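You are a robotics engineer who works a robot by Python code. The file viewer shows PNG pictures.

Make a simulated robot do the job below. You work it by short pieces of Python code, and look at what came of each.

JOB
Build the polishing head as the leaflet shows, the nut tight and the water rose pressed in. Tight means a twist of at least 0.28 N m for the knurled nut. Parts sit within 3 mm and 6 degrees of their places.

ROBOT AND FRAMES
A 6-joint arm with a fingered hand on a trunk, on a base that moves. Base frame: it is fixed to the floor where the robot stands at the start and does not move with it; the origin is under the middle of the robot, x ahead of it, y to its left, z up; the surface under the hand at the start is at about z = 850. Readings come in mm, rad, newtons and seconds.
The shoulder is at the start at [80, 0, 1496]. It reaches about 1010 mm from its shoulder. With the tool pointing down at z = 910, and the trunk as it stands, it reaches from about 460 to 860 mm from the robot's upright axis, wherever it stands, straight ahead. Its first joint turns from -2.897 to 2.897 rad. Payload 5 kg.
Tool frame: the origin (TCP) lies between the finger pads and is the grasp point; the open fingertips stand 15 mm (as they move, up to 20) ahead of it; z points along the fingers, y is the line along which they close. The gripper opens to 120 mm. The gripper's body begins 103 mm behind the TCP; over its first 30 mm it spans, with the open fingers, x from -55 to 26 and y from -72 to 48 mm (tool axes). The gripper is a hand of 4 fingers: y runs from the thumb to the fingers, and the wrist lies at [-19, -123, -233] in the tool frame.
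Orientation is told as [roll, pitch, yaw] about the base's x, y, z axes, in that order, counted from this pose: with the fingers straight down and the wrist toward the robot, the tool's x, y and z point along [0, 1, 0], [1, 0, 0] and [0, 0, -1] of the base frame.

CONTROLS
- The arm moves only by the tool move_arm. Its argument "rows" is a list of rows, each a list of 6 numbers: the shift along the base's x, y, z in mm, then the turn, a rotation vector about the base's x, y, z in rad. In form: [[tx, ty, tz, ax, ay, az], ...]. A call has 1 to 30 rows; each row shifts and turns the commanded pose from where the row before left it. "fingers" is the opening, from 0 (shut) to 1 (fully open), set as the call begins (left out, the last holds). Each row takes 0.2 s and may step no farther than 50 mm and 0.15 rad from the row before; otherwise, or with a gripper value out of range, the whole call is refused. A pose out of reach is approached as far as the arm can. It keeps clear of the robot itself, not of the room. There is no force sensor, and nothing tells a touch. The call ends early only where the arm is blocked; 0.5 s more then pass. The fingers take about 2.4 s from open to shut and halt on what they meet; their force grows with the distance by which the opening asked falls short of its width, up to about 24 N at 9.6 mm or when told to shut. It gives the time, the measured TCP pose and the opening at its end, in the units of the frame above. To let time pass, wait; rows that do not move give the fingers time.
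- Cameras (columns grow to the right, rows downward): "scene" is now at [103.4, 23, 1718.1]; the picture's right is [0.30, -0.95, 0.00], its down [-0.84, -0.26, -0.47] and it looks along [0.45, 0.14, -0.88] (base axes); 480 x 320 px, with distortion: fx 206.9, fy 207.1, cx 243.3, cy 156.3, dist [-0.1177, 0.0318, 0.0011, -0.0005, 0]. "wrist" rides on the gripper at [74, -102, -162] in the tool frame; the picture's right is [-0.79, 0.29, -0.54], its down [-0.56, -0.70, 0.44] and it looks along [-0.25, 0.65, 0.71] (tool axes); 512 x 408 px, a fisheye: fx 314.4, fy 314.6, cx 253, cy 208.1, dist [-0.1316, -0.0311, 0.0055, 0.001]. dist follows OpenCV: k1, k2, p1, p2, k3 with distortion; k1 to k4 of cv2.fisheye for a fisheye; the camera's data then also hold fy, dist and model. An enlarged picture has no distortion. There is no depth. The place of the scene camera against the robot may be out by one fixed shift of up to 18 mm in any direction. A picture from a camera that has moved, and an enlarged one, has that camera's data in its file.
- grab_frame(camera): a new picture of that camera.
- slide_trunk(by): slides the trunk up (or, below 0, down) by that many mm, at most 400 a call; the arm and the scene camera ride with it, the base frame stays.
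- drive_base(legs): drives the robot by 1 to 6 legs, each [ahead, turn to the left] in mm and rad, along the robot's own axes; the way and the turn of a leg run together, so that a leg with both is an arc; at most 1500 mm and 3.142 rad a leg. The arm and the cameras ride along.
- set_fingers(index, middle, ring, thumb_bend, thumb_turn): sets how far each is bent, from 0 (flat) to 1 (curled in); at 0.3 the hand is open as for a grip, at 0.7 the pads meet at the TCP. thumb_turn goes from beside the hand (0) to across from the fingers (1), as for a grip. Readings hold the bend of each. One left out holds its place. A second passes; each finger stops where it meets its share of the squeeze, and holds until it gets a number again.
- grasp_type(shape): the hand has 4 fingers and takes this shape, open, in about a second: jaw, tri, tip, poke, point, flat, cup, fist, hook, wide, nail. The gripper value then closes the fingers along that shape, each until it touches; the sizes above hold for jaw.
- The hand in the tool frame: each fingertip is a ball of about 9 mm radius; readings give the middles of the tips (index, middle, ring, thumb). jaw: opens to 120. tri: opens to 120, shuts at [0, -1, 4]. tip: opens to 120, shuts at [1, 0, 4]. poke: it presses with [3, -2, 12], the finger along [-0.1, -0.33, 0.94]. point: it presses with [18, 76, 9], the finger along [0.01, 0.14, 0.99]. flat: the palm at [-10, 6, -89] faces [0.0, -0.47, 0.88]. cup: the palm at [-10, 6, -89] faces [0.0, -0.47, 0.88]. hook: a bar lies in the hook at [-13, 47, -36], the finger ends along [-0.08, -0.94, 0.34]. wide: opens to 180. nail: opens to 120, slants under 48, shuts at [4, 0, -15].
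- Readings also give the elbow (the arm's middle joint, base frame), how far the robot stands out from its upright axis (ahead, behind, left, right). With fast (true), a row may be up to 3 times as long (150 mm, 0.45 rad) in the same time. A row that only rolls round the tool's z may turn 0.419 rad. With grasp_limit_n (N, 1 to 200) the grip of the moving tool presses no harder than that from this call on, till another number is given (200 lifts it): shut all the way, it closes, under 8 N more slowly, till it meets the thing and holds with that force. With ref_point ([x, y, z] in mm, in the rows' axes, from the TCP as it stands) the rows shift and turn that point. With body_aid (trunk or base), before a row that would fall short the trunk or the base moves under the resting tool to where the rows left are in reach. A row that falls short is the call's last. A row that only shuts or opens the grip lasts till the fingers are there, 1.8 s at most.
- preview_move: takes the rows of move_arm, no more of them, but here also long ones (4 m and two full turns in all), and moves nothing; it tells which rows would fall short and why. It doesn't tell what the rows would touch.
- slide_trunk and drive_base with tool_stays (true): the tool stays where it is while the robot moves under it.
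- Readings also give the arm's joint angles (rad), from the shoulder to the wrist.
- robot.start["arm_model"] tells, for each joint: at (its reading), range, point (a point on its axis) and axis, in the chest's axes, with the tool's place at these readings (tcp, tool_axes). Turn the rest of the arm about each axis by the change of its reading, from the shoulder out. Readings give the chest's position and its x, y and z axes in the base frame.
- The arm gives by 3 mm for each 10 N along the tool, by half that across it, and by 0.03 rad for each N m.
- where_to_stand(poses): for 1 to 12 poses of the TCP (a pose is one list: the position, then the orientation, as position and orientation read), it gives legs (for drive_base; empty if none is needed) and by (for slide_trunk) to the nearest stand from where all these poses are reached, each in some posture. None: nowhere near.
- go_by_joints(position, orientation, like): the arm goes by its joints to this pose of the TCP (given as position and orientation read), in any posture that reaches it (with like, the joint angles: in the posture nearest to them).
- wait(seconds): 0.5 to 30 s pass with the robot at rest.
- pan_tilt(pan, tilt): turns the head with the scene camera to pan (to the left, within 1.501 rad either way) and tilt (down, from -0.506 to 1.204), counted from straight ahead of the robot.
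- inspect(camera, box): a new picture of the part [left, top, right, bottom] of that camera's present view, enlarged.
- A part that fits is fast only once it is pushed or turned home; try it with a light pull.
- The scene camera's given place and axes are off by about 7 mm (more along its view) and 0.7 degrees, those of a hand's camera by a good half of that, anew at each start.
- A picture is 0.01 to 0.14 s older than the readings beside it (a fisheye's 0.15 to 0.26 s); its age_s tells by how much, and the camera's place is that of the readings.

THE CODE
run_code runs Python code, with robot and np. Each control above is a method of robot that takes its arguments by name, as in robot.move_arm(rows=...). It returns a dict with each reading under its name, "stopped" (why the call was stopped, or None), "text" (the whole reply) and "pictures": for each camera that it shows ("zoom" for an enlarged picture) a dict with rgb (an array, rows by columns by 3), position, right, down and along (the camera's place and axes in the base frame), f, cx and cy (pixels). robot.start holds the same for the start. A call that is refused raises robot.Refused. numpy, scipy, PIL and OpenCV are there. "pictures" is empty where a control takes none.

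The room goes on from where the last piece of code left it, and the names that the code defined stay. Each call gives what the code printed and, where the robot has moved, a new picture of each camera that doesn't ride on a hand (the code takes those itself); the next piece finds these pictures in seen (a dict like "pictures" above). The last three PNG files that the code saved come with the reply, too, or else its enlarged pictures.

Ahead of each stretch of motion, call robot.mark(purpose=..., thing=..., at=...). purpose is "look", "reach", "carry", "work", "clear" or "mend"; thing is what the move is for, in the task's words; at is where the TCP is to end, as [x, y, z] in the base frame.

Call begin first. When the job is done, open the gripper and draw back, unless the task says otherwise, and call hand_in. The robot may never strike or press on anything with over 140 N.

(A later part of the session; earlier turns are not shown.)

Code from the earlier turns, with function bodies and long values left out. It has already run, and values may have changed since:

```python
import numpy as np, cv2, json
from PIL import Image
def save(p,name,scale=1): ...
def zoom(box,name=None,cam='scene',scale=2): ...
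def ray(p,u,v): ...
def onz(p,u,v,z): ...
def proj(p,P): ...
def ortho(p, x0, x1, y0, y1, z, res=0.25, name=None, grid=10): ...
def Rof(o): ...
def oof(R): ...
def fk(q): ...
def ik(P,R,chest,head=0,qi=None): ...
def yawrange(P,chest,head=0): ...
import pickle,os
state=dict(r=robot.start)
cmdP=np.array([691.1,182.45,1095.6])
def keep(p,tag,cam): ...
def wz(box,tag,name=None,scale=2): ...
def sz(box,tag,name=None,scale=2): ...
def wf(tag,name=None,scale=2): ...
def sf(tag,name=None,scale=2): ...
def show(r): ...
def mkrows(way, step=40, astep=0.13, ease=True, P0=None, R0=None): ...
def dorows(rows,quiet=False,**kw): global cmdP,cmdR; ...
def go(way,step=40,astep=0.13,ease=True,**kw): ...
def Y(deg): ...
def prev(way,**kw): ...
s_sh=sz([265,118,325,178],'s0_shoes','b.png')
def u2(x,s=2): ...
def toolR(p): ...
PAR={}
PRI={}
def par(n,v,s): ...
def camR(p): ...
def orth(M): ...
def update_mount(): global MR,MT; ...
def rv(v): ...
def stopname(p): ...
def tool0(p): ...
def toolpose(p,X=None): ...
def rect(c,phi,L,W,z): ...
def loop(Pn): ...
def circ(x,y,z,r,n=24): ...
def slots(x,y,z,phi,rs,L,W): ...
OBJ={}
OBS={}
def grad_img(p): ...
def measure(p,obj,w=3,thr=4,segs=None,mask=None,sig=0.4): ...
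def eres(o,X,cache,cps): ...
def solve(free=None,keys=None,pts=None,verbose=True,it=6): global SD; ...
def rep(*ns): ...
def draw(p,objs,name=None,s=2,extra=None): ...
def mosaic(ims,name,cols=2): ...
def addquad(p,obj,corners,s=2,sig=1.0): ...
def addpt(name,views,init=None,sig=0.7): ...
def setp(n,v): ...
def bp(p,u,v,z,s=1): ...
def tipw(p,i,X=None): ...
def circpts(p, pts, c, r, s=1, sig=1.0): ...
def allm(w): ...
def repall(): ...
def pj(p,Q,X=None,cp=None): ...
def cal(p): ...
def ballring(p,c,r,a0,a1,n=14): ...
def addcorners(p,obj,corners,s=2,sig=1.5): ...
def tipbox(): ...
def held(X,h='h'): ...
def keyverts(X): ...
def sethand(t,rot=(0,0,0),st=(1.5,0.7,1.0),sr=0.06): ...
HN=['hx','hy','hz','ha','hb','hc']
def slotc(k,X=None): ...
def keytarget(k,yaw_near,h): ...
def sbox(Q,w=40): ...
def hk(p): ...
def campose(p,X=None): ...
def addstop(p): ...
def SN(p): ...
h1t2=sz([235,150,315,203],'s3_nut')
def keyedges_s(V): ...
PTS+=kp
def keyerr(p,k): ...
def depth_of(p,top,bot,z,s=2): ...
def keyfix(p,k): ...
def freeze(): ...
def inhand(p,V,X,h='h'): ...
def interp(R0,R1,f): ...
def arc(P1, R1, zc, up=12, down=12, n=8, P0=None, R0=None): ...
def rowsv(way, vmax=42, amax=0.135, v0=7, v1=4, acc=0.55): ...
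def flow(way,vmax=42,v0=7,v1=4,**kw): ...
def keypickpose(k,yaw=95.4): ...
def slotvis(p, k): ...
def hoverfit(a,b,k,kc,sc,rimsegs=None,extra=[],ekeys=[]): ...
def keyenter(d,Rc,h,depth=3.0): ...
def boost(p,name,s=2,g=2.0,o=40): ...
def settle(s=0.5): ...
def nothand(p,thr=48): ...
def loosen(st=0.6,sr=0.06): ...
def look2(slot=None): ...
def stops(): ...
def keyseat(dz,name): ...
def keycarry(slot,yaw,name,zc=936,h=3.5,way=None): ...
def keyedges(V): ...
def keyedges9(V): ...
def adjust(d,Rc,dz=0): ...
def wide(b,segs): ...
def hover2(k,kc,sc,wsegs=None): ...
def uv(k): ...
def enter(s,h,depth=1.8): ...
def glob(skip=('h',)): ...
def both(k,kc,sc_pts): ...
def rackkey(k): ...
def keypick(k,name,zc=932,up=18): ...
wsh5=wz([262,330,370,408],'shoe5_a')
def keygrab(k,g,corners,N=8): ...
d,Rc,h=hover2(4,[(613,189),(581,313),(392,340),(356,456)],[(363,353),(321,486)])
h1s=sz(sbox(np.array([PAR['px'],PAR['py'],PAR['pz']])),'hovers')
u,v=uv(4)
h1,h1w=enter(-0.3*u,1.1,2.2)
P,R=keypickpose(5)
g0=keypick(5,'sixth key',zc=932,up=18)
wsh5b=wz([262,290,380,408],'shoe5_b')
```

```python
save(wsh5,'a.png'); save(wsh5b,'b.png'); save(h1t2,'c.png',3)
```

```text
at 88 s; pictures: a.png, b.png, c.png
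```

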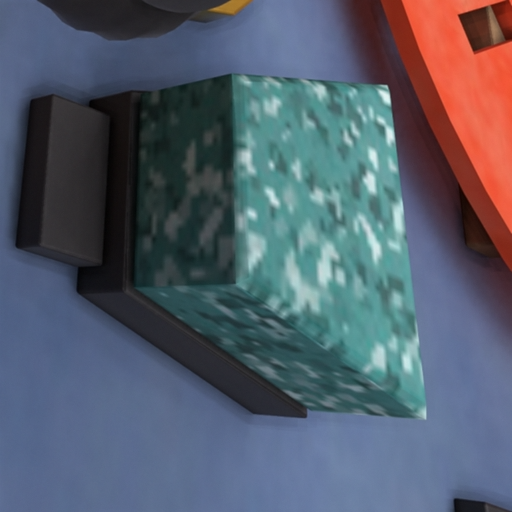

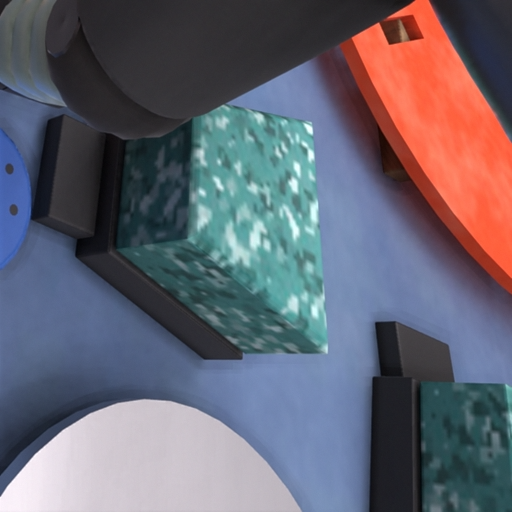

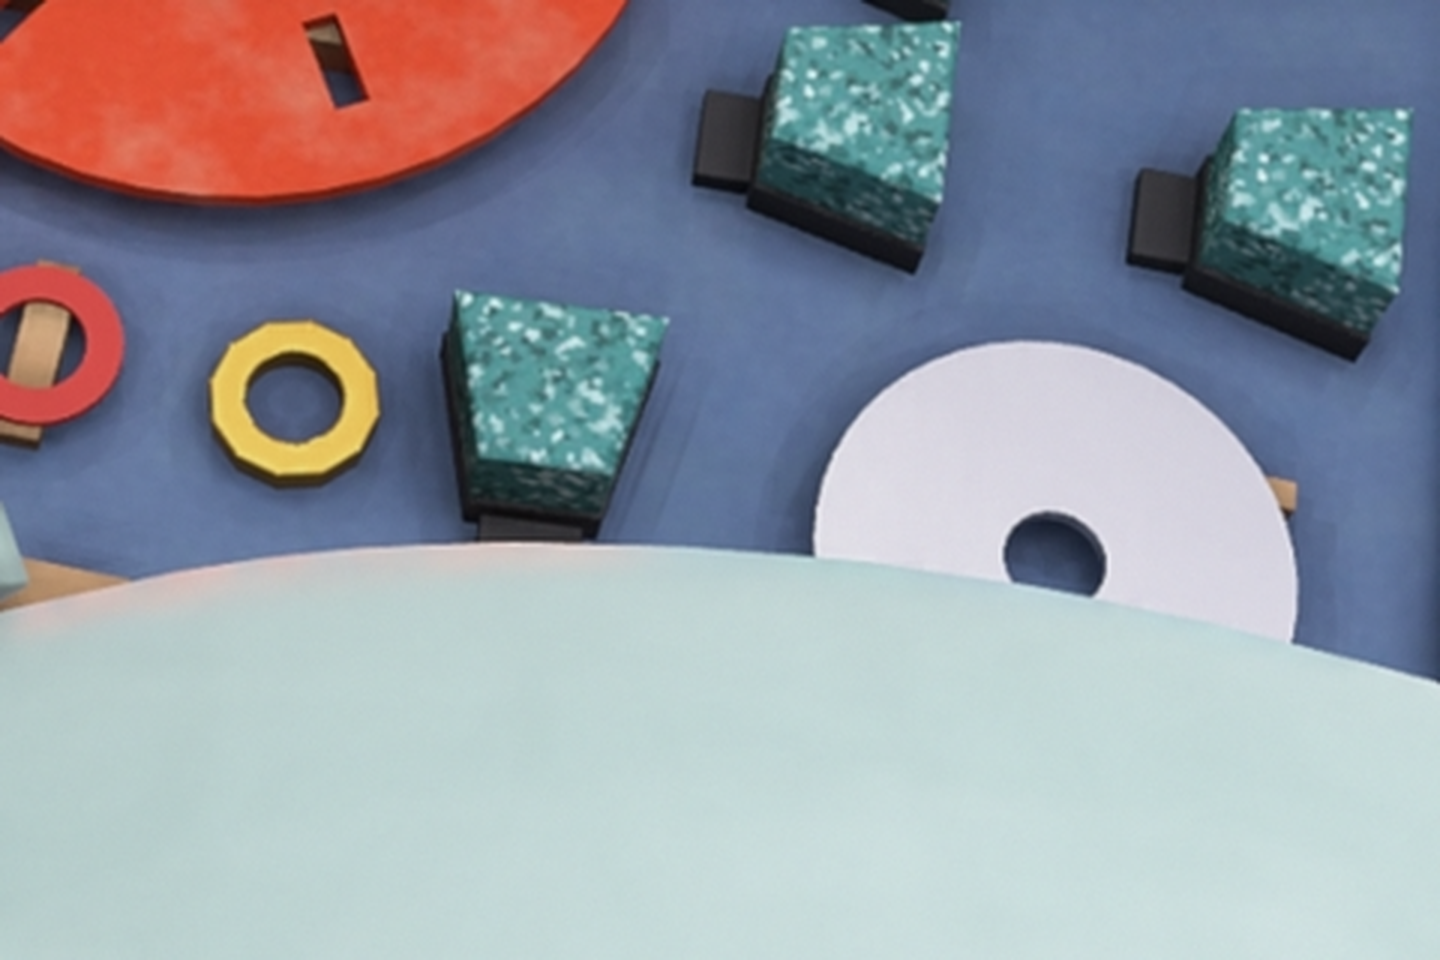

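```python
for n,v,s in (('bL',48,5),('bwi',34,5),('bwo',54,5),('bh',12,3),('si',1,1),('siv',1,1),('sh',42,5),('tl',15,4),('tw',26,4),('th',7,3)): par(n,v,s)
def shoeverts(X):
    L=X['bL']/2; wi=X['bwi']/2; wo=X['bwo']/2; s=X['si']; sv=X['siv']; V={}
    for nm,sg in (('l',1),('r',-1)):
        for lv,z in (('b',0),('m',X['bh'])):
            V[lv+'i'+nm]=[-L,sg*wi,z]; V[lv+'o'+nm]=[L,sg*wo,z]
        for lv,z in (('s',X['bh']),('t',X['sh'])):
            V[lv+'i'+nm]=[-L+s,sg*(wi-sv),z]; V[lv+'o'+nm]=[L-s,sg*(wo-sv),z]
        V['gb'+nm]=[-L-X['tl'],sg*X['tw']/2,0]; V['gt'+nm]=[-L-X['tl'],sg*X['tw']/2,X['th']]
        V['rb'+nm]=[-L,sg*X['tw']/2,0]; V['rt'+nm]=[-L,sg*X['tw']/2,X['th']]
    return {k:np.array(v,float) for k,v in V.items()}
def Rz(a): return np.array([[np.cos(a),-np.sin(a),0],[np.sin(a),np.cos(a),0],[0,0,1.]])
def shoeat(X,k,v): return Rz(X['S%dp'%k])@v+[X['S%dx'%k],X['S%dy'%k],X['tz']]
for k,(x,y,p_) in enumerate([(728,-10,-85),(655,-15,-85),(580,-22,-85),(735,-122,-85),(590,-137,-85),(470,35,5)]):
    par('S%dx'%k,x,20); par('S%dy'%k,y,20); par('S%dp'%k,np.radians(p_),0.2)
n0=len(PTS)
def addshoe(p,k,pts,s=1,sig=1.0):
    addstop(p)
    for nm,uv_ in pts.items(): PTS.append((p,lambda X,nm=nm,k=k: shoeat(X,k,shoeverts(X)[nm]),u2(uv_,s),sig))
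addshoe(wsh5,5,dict(til=(232,73),tir=(237,283),tor=(427,418),tol=(388,85),sir=(135,287),sil=(141,93),mir=(125,290),bir=(77,293),mil=(135,90),bil=(90,101),mor=(307,417),bor=(252,413),gtl=(52,95),gtr=(40,246),gbr=(16,247),gbl=(31,100),rtr=(103,265),rtl=(109,116)),sig=1.3)
addshoe(wsh5b,5,dict(tir=(190,239),tor=(328,352),tol=(313,122),sir=(118,248),mir=(110,251),bir=(77,255),mor=(243,358),bor=(206,359),gtl=(63,114),gtr=(49,217),gbr=(31,219)),sig=1.3)
addshoe(h1t2,5,dict(tol=(455,290),tor=(671,318),tir=(616,475),til=(474,457),bil=(464,521),bir=(600,535)),3,0.6)
addshoe(h1t2,2,dict(til=(786,27),tol=(961,21),tor=(943,201),tir=(771,143),bir=(747,210),bor=(915,275),gtl=(705,91),gbr=(692,186)),3,0.6)
addshoe(h1t2,4,dict(til=(1238,109),tol=(1415,108),tor=(1399,290),tir=(1224,222),bir=(1182,288),bor=(1356,362),gtl=(1138,168),gbr=(1126,264)),3,0.6)
addshoe(s_sh,0,dict(til=(350,86),tol=(443,82),bir=(329,192),gtl=(303,130),gbr=(298,181)),2,0.6)
addshoe(s_sh,1,dict(til=(333,214),tol=(431,214),bir=(305,317),gtl=(284,252),gbr=(275,304)),2,0.6)
addshoe(s_sh,3,dict(til=(600,128),tol=(695,128),bir=(567,229),bor=(663,268),gtl=(544,167),gbr=(537,218)),2,0.6)
SHP=['bL','bwi','bwo','bh','si','siv','sh','tl','tw','th']; SHK=['S%d%s'%(k,c) for k in range(6) for c in 'xyp']
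solve(SHP+SHK+['tz']+SN(wsh5b)+SN(wsh5),[],PTS[n0:]+[q for q in PTS[:n0] if q[0]['t']==wsh5['t']]); rep(*SHP,'tz')
for k in range(6): rep('S%dx'%k,'S%dy'%k,'S%dp'%k)
SE=[('til','tol'),('tol','tor'),('tor','tir'),('tir','til'),('bil','bol'),('bol','bor'),('bor','bir'),('bir','bil'),('mil','mol'),('mol','mor'),('mor','mir'),('mir','mil'),('gtl','gtr'),('gbl','gbr'),('gtl','rtl'),('gtr','rtr'),('gbl','rbl'),('gbr','rbr'),('til','sil'),('tir','sir'),('tol','sol'),('tor','sor'),('bil','mil'),('bir','mir'),('bol','mol'),('bor','mor')]
def shoeE(k,X=None):
    X=PAR if X is None else X; V=shoeverts(X)
    return np.array([[shoeat(X,k,V[a]),shoeat(X,k,V[b])] for a,b in SE])
draw(s_sh,[shoeE(k) for k in range(6)],'a.png',s=3); draw(wsh5,[shoeE(5)],'b.png')
```

```text
pts [[-0.3, 0.4], [-1.8, 0.7], [-2.9, 3.4], [-1.8, 0.7], [-5.1, 1.0], [-3.0, 2.4], [0.3, 1.6], [-0.0, 0.5], [-0.8, -0.1], [0.7, -0.6], [2.2, 2.1], [2.0, 1.8], [-1.6, -0.7], [-4.2, -1.0], [-0.9, -0.0], [0.0, -0.7], [-2.5, 1.1], [0.3, 1.2], [2.1, -2.3], [-4.3, -6.9], [-5.3, -0.6], [1.1, -0.8], [5.7, -1.8], [4.9, -1.0], [1.1, -7.6], [-0.4, -8.5], [5.2, 1.7], [4.8, -2.2], [8.2, -1.2], [2.4, -2.1], [3.4, 0.0], [0.7, -0.5], [2.8, -1.7], [0.6, -0.8], [0.7, 1.9], [0.3, -0.3], [0.1, -0.8], [0.0, 0.8], [0.7, -1.9], [-0.5, 0.6], [0.6, 0.8], [-0.3, -0.1], [-0.9, 0.7], [-0.2, -0.9], [-0.1, -1.1], [0.4, 0.9], [0.6, -1.0], [-0.4, 1.1], [0.1, 0.9], [0.5, -0.4], [-0.9, 0.4], [-0.0, -0.1], [1.2, -1.0], [-0.5, 0.8], [0.1, -0.1], [-0.8, 0.5], [-0.1, -1.0], [0.9, -0.6], [-0.3, 1.3], [0.4, -0.4], [-0.9, 0.6], [-0.3, -1.4], [0.9, -1.4], [-0.1, 1.6], [0.1, 1.3], [0.2, -0.4], [-0.9, 0.3], [4.2, -1.5], [5.8, -4.4], [4.1, -5.9]]
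bL=46.40(0.20)  bwi=34.81(0.18)  bwo=56.44(0.24)  bh=14.28(0.21)  si=1.05(0.12)  siv=0.77(0.10)  sh=41.00(0.20)  tl=15.50(0.14)  tw=26.34(0.17)  th=6.68(0.23)  tz=852.09(0.48)
S0x=736.68(0.50)  S0y=-6.95(0.27)  S0p=-1.4277(0.0101)
S1x=662.45(0.46)  S1y=-13.63(0.26)  S1p=-1.5113(0.0097)
S2x=585.80(0.32)  S2y=-20.61(0.17)  S2p=-1.4517(0.0055)
S3x=747.99(0.46)  S3y=-121.78(0.24)  S3p=-1.5022(0.0078)
S4x=596.70(0.33)  S4y=-135.52(0.19)  S4p=-1.4921(0.0054)
S5x=484.35(0.29)  S5y=33.96(0.16)  S5p=0.1342(0.0023)
at 88 s; pictures: a.png, b.png
```

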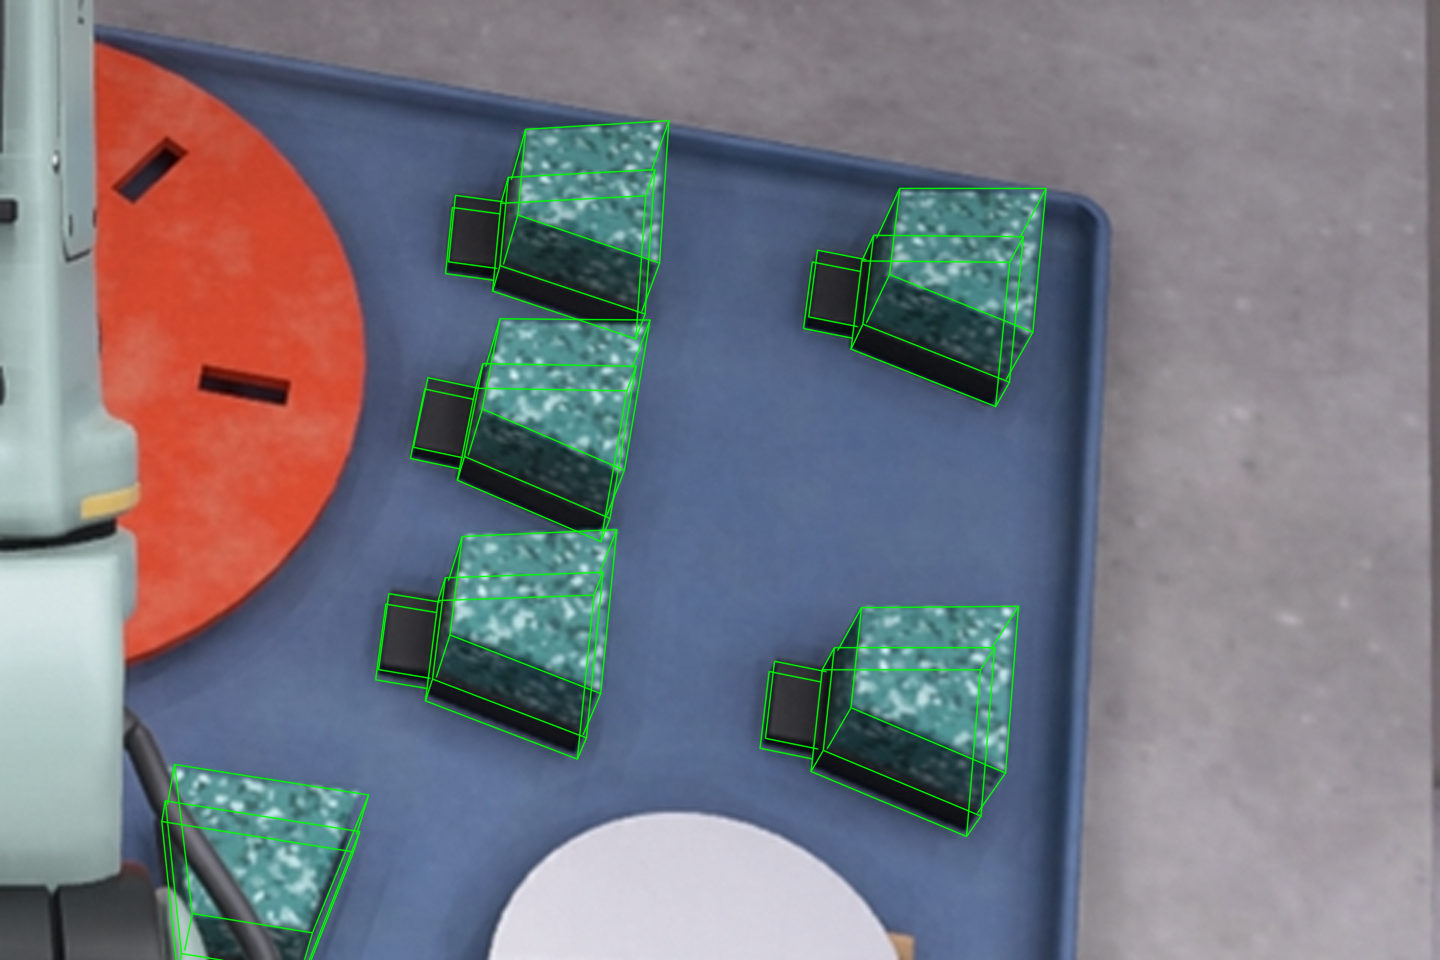

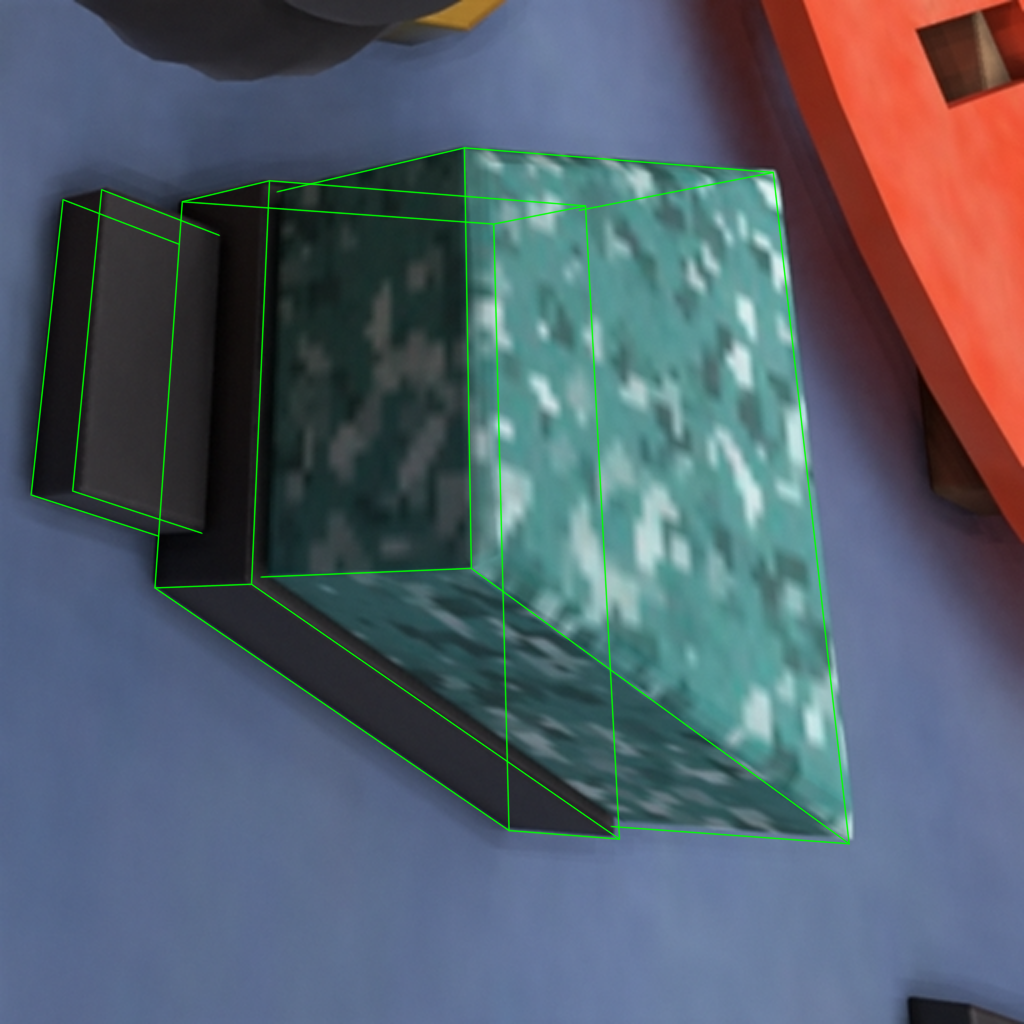

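```python
SHPTS=PTS[n0:]; del PTS[n0:]
setp('tz',856.0); PRI['tz']=(854,5)
solve(SN(wsh5),[],[q for q in PTS if q[0]['t']==wsh5['t']],verbose=False)
for n in 'xyzabc': PAR[stopname(g0)+n]=0.
keygrab(5,g0,[(461,308),(425,436),(841,526)])
P,R=keytarget(0,125,4.5)
robot.mark(purpose='carry',thing='sixth key',at=[float(v) for v in P-[0,0,15]])
rows=rowsv(arc(P+[0,0,45],R,952,up=22,down=0),v0=5,v1=8)
print(robot.preview_move(rows=rows)['text'])
dorows(rows)
r=robot.slide_trunk(by=-45); cmdP=cmdP-[0,0,45]; state['r']=r; show(r); settle()
h1,h1w=look2(); h1s=sz(sbox(np.array([PAR['px'],PAR['py'],PAR['pz']])),'hovers')
draw(h1w,['pslots','prim'],'b.png'); draw(h1s,['pslots',hk(h1)],'c.png',s=3)
```

```text
key in tool [-0.78 -1.66 -0.02]
t 92.7 stopped None pos [397.8, 36.9, 882.6] ori [0.005, -0.069, 1.6] gap 7.3
  cmd [398.32  36.71 883.24] [ 0.   -0.07  1.6 ] err [-0.52  0.19 -0.64] [-3.  3.  0.] tips [[3.2, 7.4, 4.8], [-12.0, -3.3, -69.7], [-32.9, -5.6, -77.5], [-0.3, -19.5, 4.1]] chest [0.3, 0.0, 1496.0]
every row is in reach
fingertips at the last pose, as now bent (base frame): [[520.0, 483.0, 952.0], [542.0, 477.0, 1024.0], [561.0, 485.0, 1032.0], [537.0, 461.0, 950.0]]
t 96.8 stopped None pos [527.3, 477.8, 955.1] ori [0.007, -0.075, 2.118] gap 5.8
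  cmd [527.38 476.57 955.25] [ 0.   -0.07  2.12] err [-0.08  1.23 -0.15] [-2.  4.  2.] tips [[3.0, 5.8, 3.8], [-11.5, -3.3, -69.3], [-32.9, -5.6, -77.5], [0.2, -16.5, 2.9]] chest [0.4, 0.6, 1496.0]
t 97.9 stopped None pos [527.4, 477.9, 911.3] ori [0.005, -0.077, 2.116] gap 5.8
  cmd [527.38 476.57 910.25] [ 0.   -0.07  2.12] err [0.02 1.33 1.05] [1. 3. 0.] tips [[3.0, 5.8, 3.8], [-11.5, -3.3, -69.3], [-32.9, -5.6, -77.5], [0.2, -16.5, 2.9]] chest [-0.2, 0.1, 1450.6]
t 98.5 stopped None pos [527.5, 477.9, 911.0] ori [0.005, -0.077, 2.116] gap 5.8
  cmd [527.38 476.57 910.25] [ 0.   -0.07  2.12] err [0.12 1.33 0.75] [1. 3. 0.] tips [[3.0, 5.8, 3.8], [-11.5, -3.3, -69.3], [-32.9, -5.6, -77.5], [0.2, -16.5, 2.9]] chest [-0.0, 0.2, 1450.6]
at 98 s; pictures: scene, a.png, b.png, c.png
```

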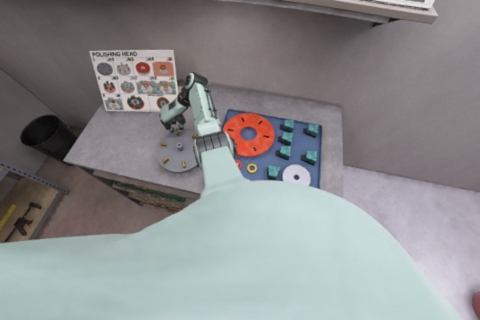

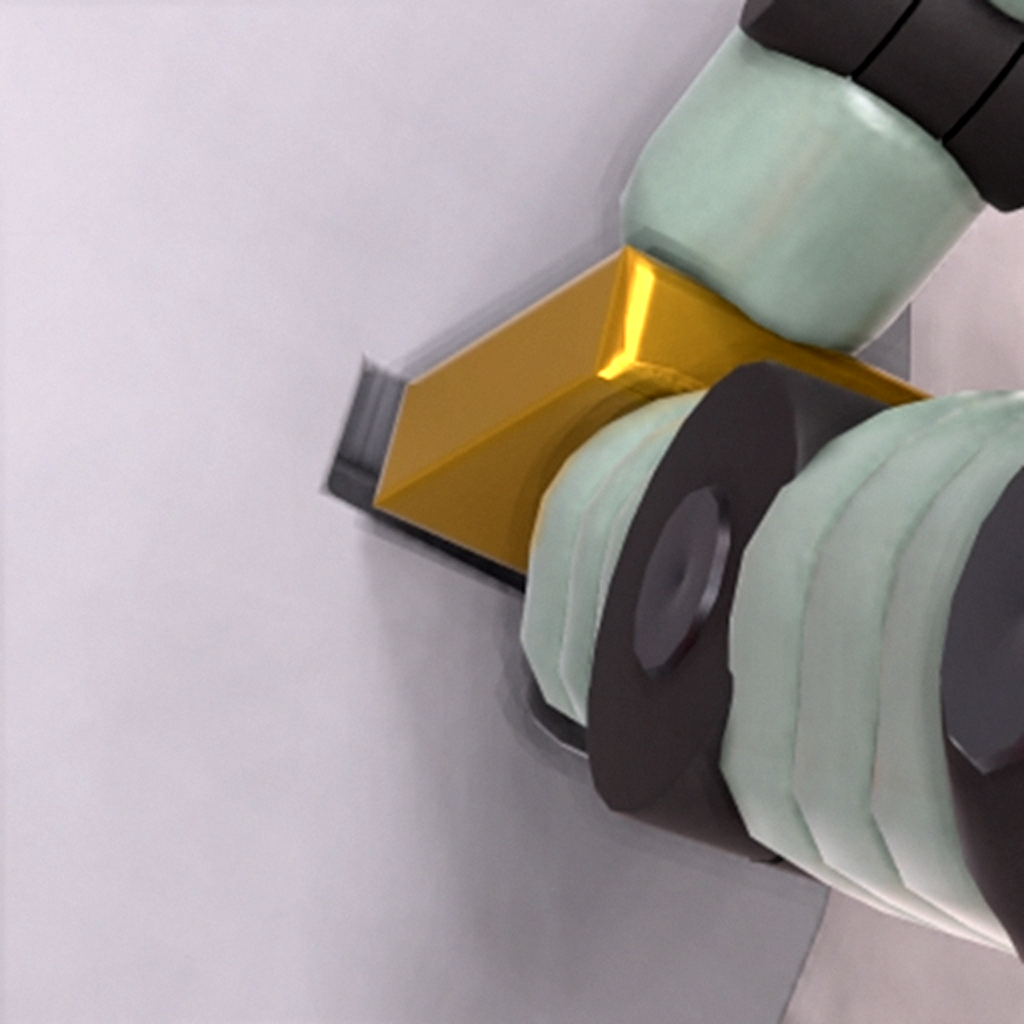

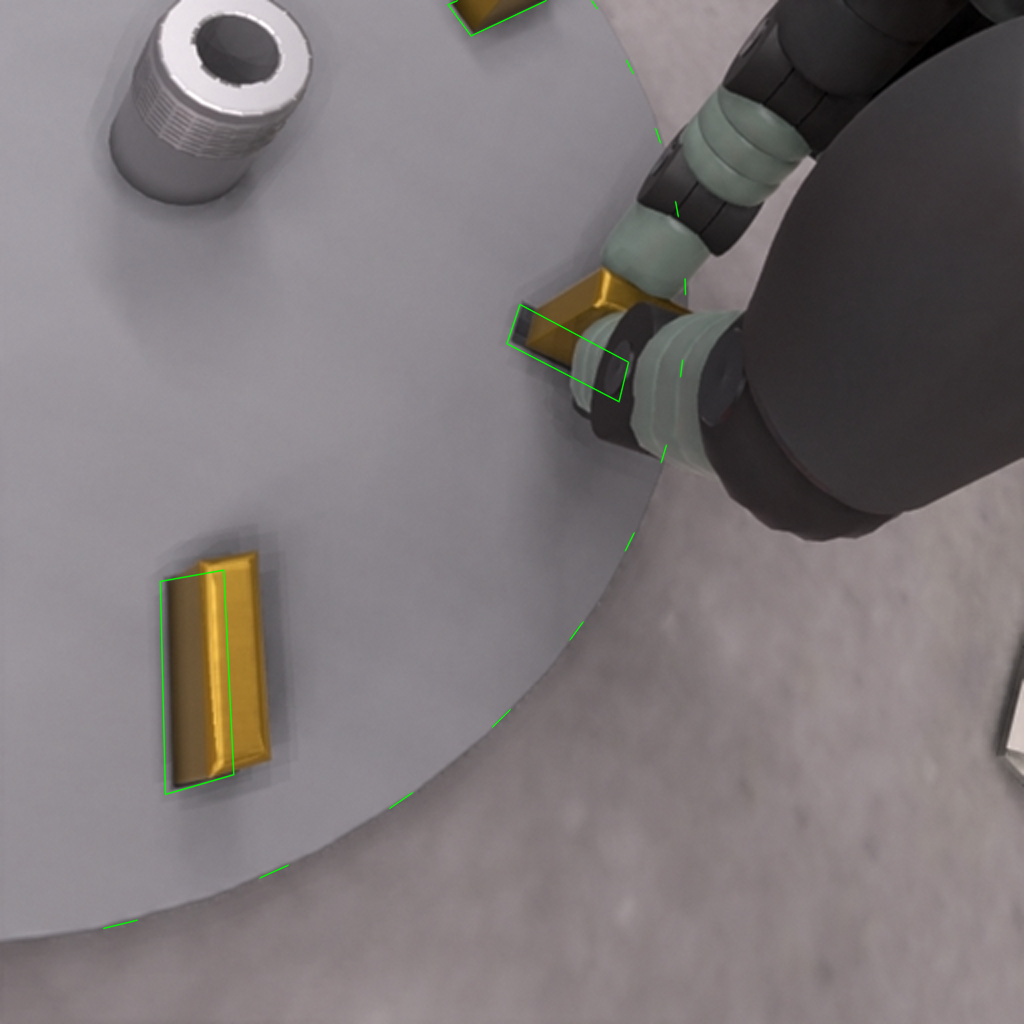

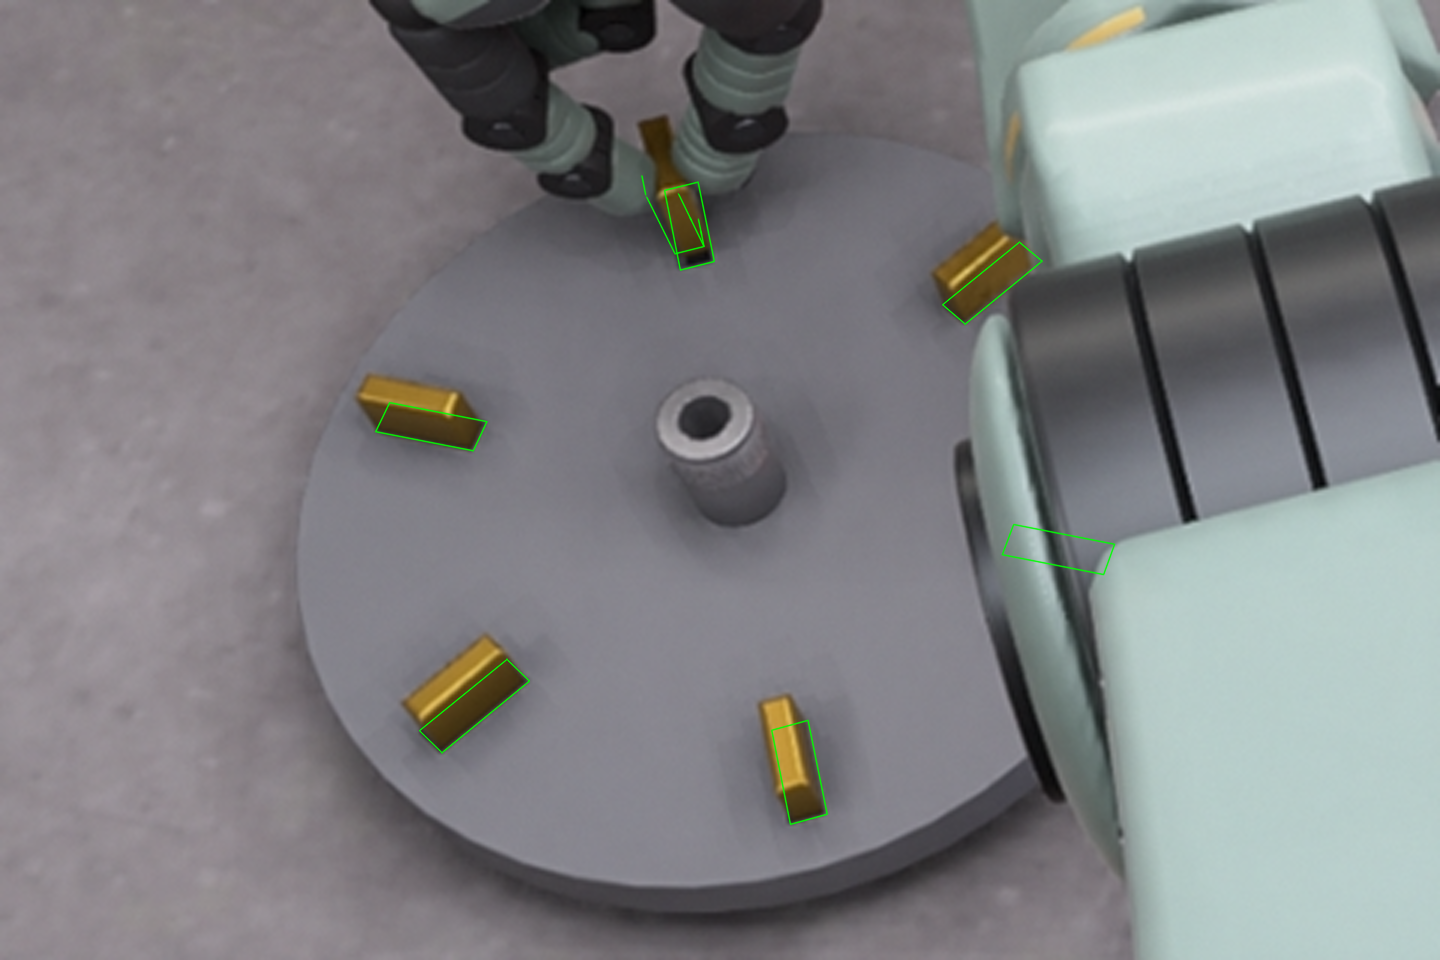

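```python
par('hy',-4.5,2.0); par('hx',-1.2,1.0); par('hz',0.8,1.0)
d,Rc,h=hover2(0,[(626,245),(597,376),(409,384),(374,504)],[(364,357),(324,490)])
measure(h1s,'prim',2,segs=range(8,25)); measure(h1s,'pslots',2,segs=[1,15,11,5]); solve(SN(h1s),[(h1s['i'],'prim'),(h1s['i'],'pslots')],[])
V=inhand(h1,keyverts(PAR),PAR); print(pj(h1s,V)*10-[1900,300])
Image.fromarray(cv2.resize(h1s['rgb'],None,fx=10,fy=10,interpolation=cv2.INTER_CUBIC)[300:1000,1900:2600]).save('c.png')
```

```text
hover/hkn:25,0.20 hover/sv113:12,0.16 hoverw/prim:13,0.20
pts [[0.7, 2.2], [-0.7, 0.1], [2.0, 2.1], [0.2, -1.1], [-2.0, 2.8], [-1.9, 1.1]]
hx=-1.49(0.30)  hy=-4.78(0.51)  hz=0.92(0.79)  ha=0.0118(0.0042)  hb=-0.0010(0.0030)  hc=-0.1131(0.0052)
s98.5x=-0.11(0.05)  s98.5y=-0.86(0.15)  s98.5z=-0.23(0.21)  s98.5a=-0.0008(0.0015)  s98.5b=-0.0005(0.0015)  s98.5c=0.0006(0.0012)
bottom-slot: along 1.21 across -1.37 height 3.49 | lean along -0.003 across -0.064 yaw 0.044
shift [-2.64  2.05 -0.25] h 3.4927446075828357
hovers/prim:16,0.08 hovers/pslots:4,0.33
[[303.24 347.81]
 [402.95 323.42]
 [377.95 547.12]
 [475.07 522.97]
 [237.24  93.  ]
 [335.86  69.36]
 [312.67 296.16]
 [408.76 272.73]]
at 98 s; pictures: a.png, c.png
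```

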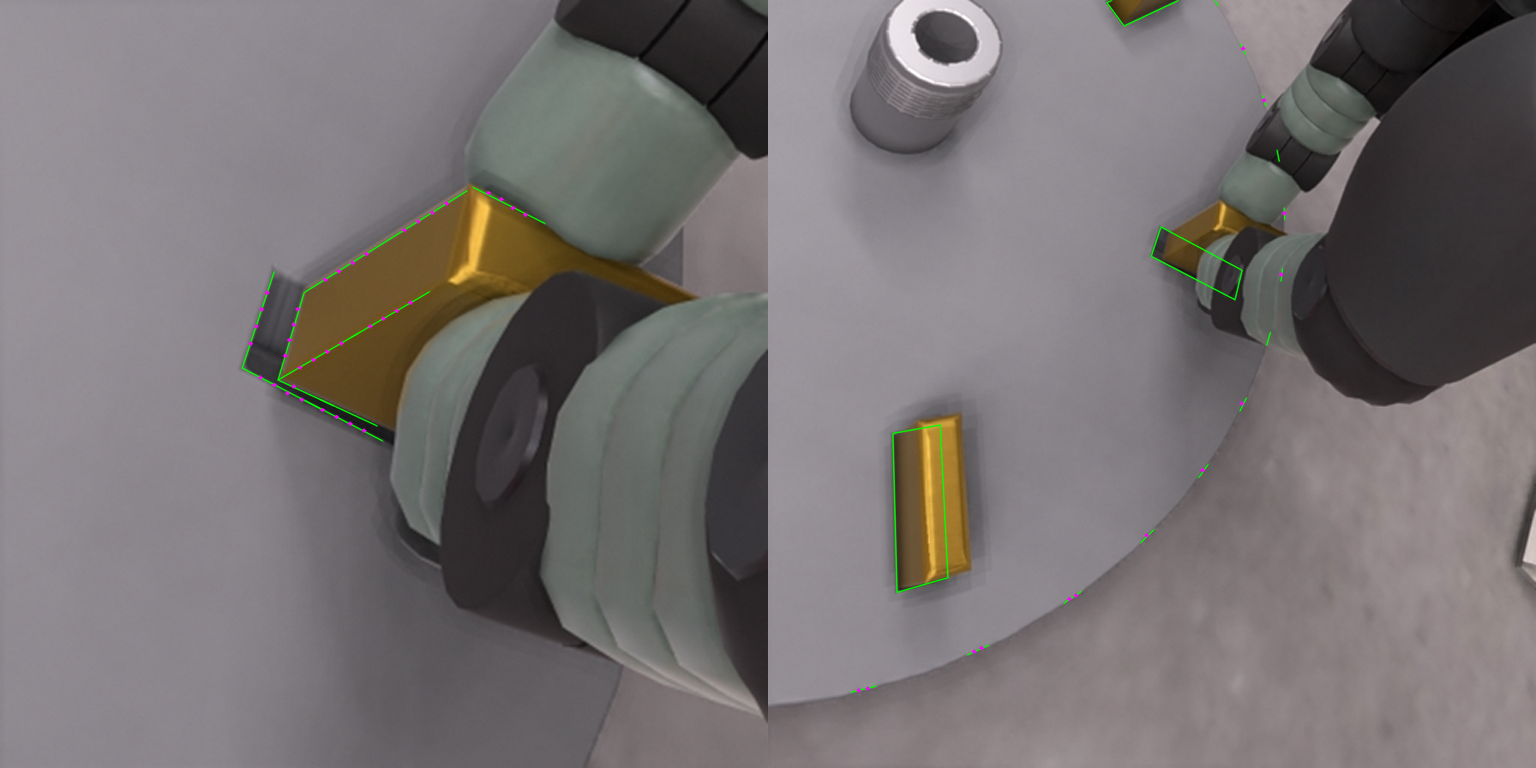

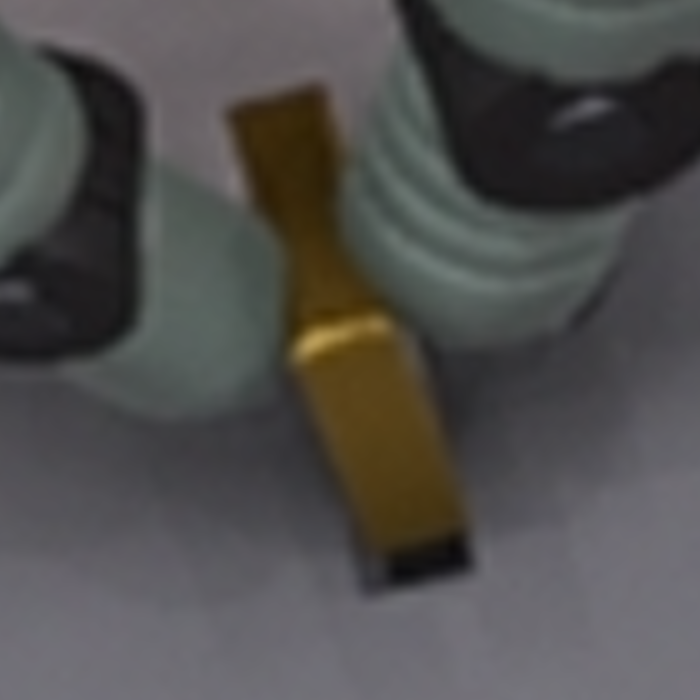

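```python
sp=[(h1s,lambda X,j=j: OBJ['pslots'](X)[j,0],u2(np.array(p_)+[1900,300],10),0.25) for j,p_ in ((1,(363,600)),(2,(477,574)))]
print([pj(h1s,f(PAR))[0]*10-[1900,300] for _,f,_,_ in sp])
kcs=[(626,245),(597,376),(409,384),(374,504)]
a=h1
kp=[(a,lambda X,j=j: inhand(a,keyverts(X),X)[j],u2(uv_),1.5) for j,uv_ in enumerate(kcs)]
kp+=[(h1s,lambda X,j=j: inhand(a,keyverts(X),X)[j],u2(np.array(p_)+[1900,300],10),0.35) for j,p_ in ((0,(290,362)),(1,(392,335)),(2,(371,553)),(3,(468,530)),(4,(225,109)),(5,(328,83)))]
OBJ['hkn']=lambda X: keyedges(inhand(a,keyverts(X),X)); measure(a,'hkn',2.5,thr=2)
ks=[kk for kk in OBS if kk[0] in (h1['i'],h1w['i'],h1s['i'])]
solve(HN+SN(a)+SN(h1s),ks,kp+sp+[q for q in PTS if q[0] is a]); rep(*HN); rep(*SN(a)); del OBS[(a['i'],'hkn')]
d,Rc,h=keyfix(a,0); print(d,h)
```

```text
[array([361.23, 597.94]), array([474.46, 569.34])]
hover/sv113:12,0.17 hoverw/prim:13,0.22 hovers/prim:16,0.20 hovers/pslots:4,0.17 hover/hkn:32,0.13
pts [[1.8, 2.1], [0.8, -1.6], [-2.2, 3.0], [-1.4, 1.0], [0.6, -0.2], [0.3, -0.0], [0.2, 0.6], [0.2, 0.4], [0.2, -0.2], [-0.3, -0.1], [0.0, 0.2], [-0.1, -0.1], [0.6, 2.1], [-0.8, 0.1]]
hx=-2.10(0.12)  hy=-3.70(0.19)  hz=2.57(0.31)  ha=0.0180(0.0024)  hb=0.0025(0.0025)  hc=-0.1213(0.0036)
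s98.5x=-0.12(0.05)  s98.5y=-0.79(0.14)  s98.5z=-0.29(0.21)  s98.5a=-0.0012(0.0015)  s98.5b=-0.0009(0.0015)  s98.5c=0.0007(0.0012)
bottom-slot: along 1.83 across -0.34 height 1.85 | lean along 0.001 across -0.057 yaw 0.053
[-2.61  0.74 -0.17] 1.8525463282201144
at 98 s; pictures: none, as the robot has not moved
```

```python
adjust(d,Rc,-0.2)
h1,h1w=look2(); h1s=sz(sbox(np.array([PAR['px'],PAR['py'],PAR['pz']])),'hovers')
Image.fromarray(cv2.resize(h1s['rgb'],None,fx=10,fy=10,interpolation=cv2.INTER_CUBIC)[300:1000,1900:2600]).save('c.png')
```

```text
t 99.6 stopped None pos [525.4, 477.7, 910.4] ori [0.002, -0.022, 2.061] gap 5.8
  cmd [524.77 477.31 909.88] [-0.   -0.02  2.06] err [0.63 0.39 0.52] [ 1.  7. -2.] tips [[3.0, 5.8, 3.8], [-11.9, -3.8, -70.0], [-32.9, -5.6, -77.5], [0.2, -16.5, 2.9]] chest [-0.3, 0.2, 1450.6]
at 100 s; pictures: scene, a.png, c.png
```

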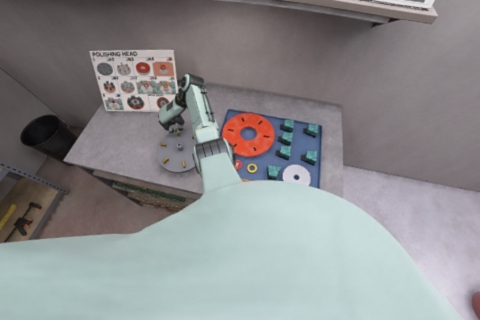

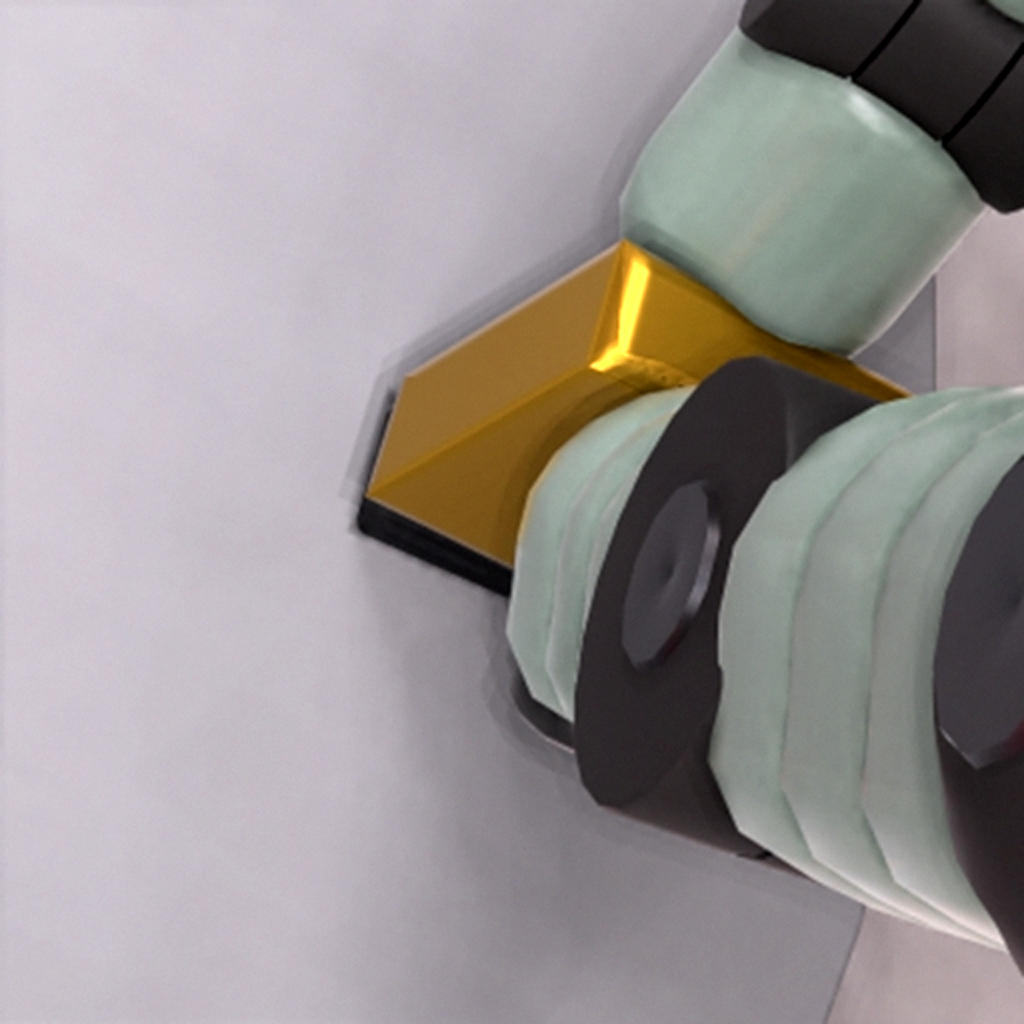

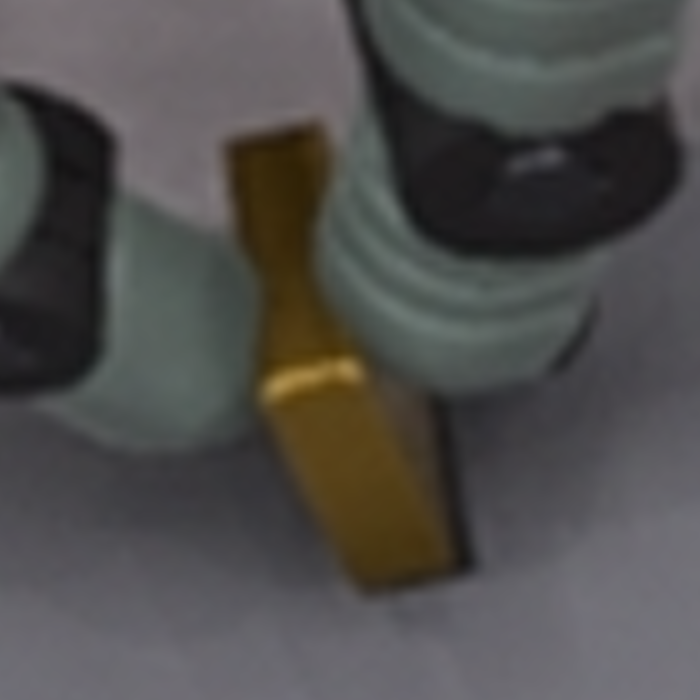

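```python
def both2(k,kc,sc,spts,slp,off,s=10):
    hover2(k,kc,sc); a=h1; addstop(h1s)
    measure(h1s,'prim',2,segs=range(8,25))
    sp=[(h1s,lambda X,j=j: OBJ['pslots'](X)[j,0],u2(np.array(p_)+off,s),0.25) for j,p_ in slp]
    kp=[(a,lambda X,j=j: inhand(a,keyverts(X),X)[j],u2(uv_),1.5) for j,uv_ in enumerate(kc)]
    kp+=[(h1s,lambda X,j=j: inhand(a,keyverts(X),X)[j],u2(np.array(p_)+off,s),0.35) for j,p_ in spts]
    OBJ['hkn']=lambda X: keyedges(inhand(a,keyverts(X),X)); measure(a,'hkn',2.5,thr=2)
    ks=[kk for kk in OBS if kk[0] in (h1['i'],h1w['i'],h1s['i'])]
    solve(HN+SN(a)+SN(h1s),ks,kp+sp+[q for q in PTS if q[0] is a]); rep(*HN); del OBS[(a['i'],'hkn')]
    return keyfix(a,k)
loosen(0.6,0.06)
d,Rc,h=both2(0,[(623,239),(589,368),(405,378),(367,495)],[(391,394),(356,528)],((0,(259,402)),(1,(363,379)),(2,(356,592)),(3,(452,570)),(4,(222,144)),(5,(325,120))),((1,(363,600)),(2,(477,574))),[1900,300]); print(d,h)
```

```text
hover/hkn:25,0.12 hover/sv116:11,0.12 hoverw/prim:13,0.35
pts [[1.7, 0.3], [-0.3, 1.2], [2.0, 2.0], [1.2, -1.9], [-1.6, 2.3], [-1.5, 0.6]]
hx=-1.77(0.18)  hy=-3.90(0.30)  hz=2.71(0.46)  ha=0.0154(0.0031)  hb=0.0051(0.0024)  hc=-0.0828(0.0043)
s99.6x=-0.12(0.05)  s99.6y=-0.68(0.15)  s99.6z=0.27(0.23)  s99.6a=-0.0008(0.0015)  s99.6b=-0.0006(0.0016)  s99.6c=0.0014(0.0012)
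bottom-slot: along -1.33 across 0.05 height 2.00 | lean along 0.005 across -0.006 yaw -0.040
shift [ 0.8   0.64 -0.03] h 1.998819551220663
hover/sv116:11,0.12 hoverw/prim:13,0.39 hovers/prim:15,0.25 hover/hkn:32,0.11
pts [[1.6, 2.1], [1.0, -1.9], [-1.6, 2.4], [-1.3, 0.6], [0.3, -0.2], [-0.1, -0.0], [0.2, 0.4], [0.3, 0.4], [0.2, -0.4], [-0.2, -0.1], [0.2, 0.3], [0.1, 0.0], [1.6, 0.3], [-0.3, 1.1]]
hx=-1.90(0.11)  hy=-3.64(0.18)  hz=3.13(0.29)  ha=0.0155(0.0023)  hb=0.0045(0.0023)  hc=-0.0857(0.0035)
bottom-slot: along -1.11 across 0.34 height 1.50 | lean along 0.004 across -0.005 yaw -0.037
[ 0.82  0.29 -0.03] 1.4957033937241704
at 100 s; pictures: a.png
```

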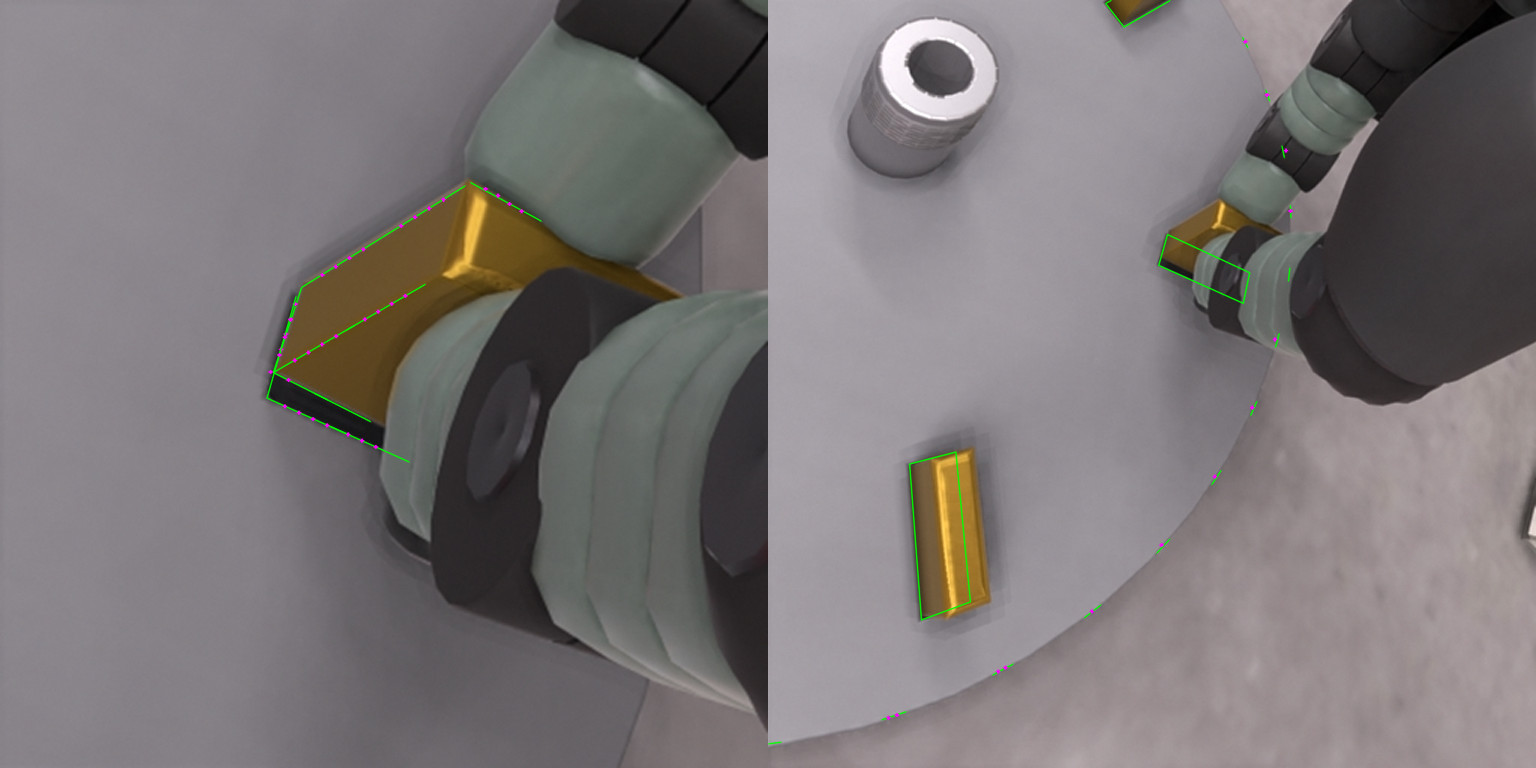

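```python
adjust(d,Rc,-0.6)
h1,h1w=look2(); h1s=sz(sbox(np.array([PAR['px'],PAR['py'],PAR['pz']])),'hovers')
Image.fromarray(cv2.resize(h1s['rgb'],None,fx=10,fy=10,interpolation=cv2.INTER_CUBIC)[300:1000,1900:2600]).save('c.png')
```

```text
t 100.6 stopped None pos [524.0, 478.8, 909.3] ori [-0.006, -0.013, 2.1] gap 5.8
  cmd [525.59 477.6  909.25] [-0.01 -0.01  2.1 ] err [-1.59  1.2   0.05] [-2.  2. -0.] tips [[3.0, 5.8, 3.8], [-11.9, -3.8, -70.0], [-32.9, -5.6, -77.5], [0.2, -16.5, 2.9]] chest [-0.0, 0.3, 1450.6]
at 101 s; pictures: scene, a.png, c.png
```

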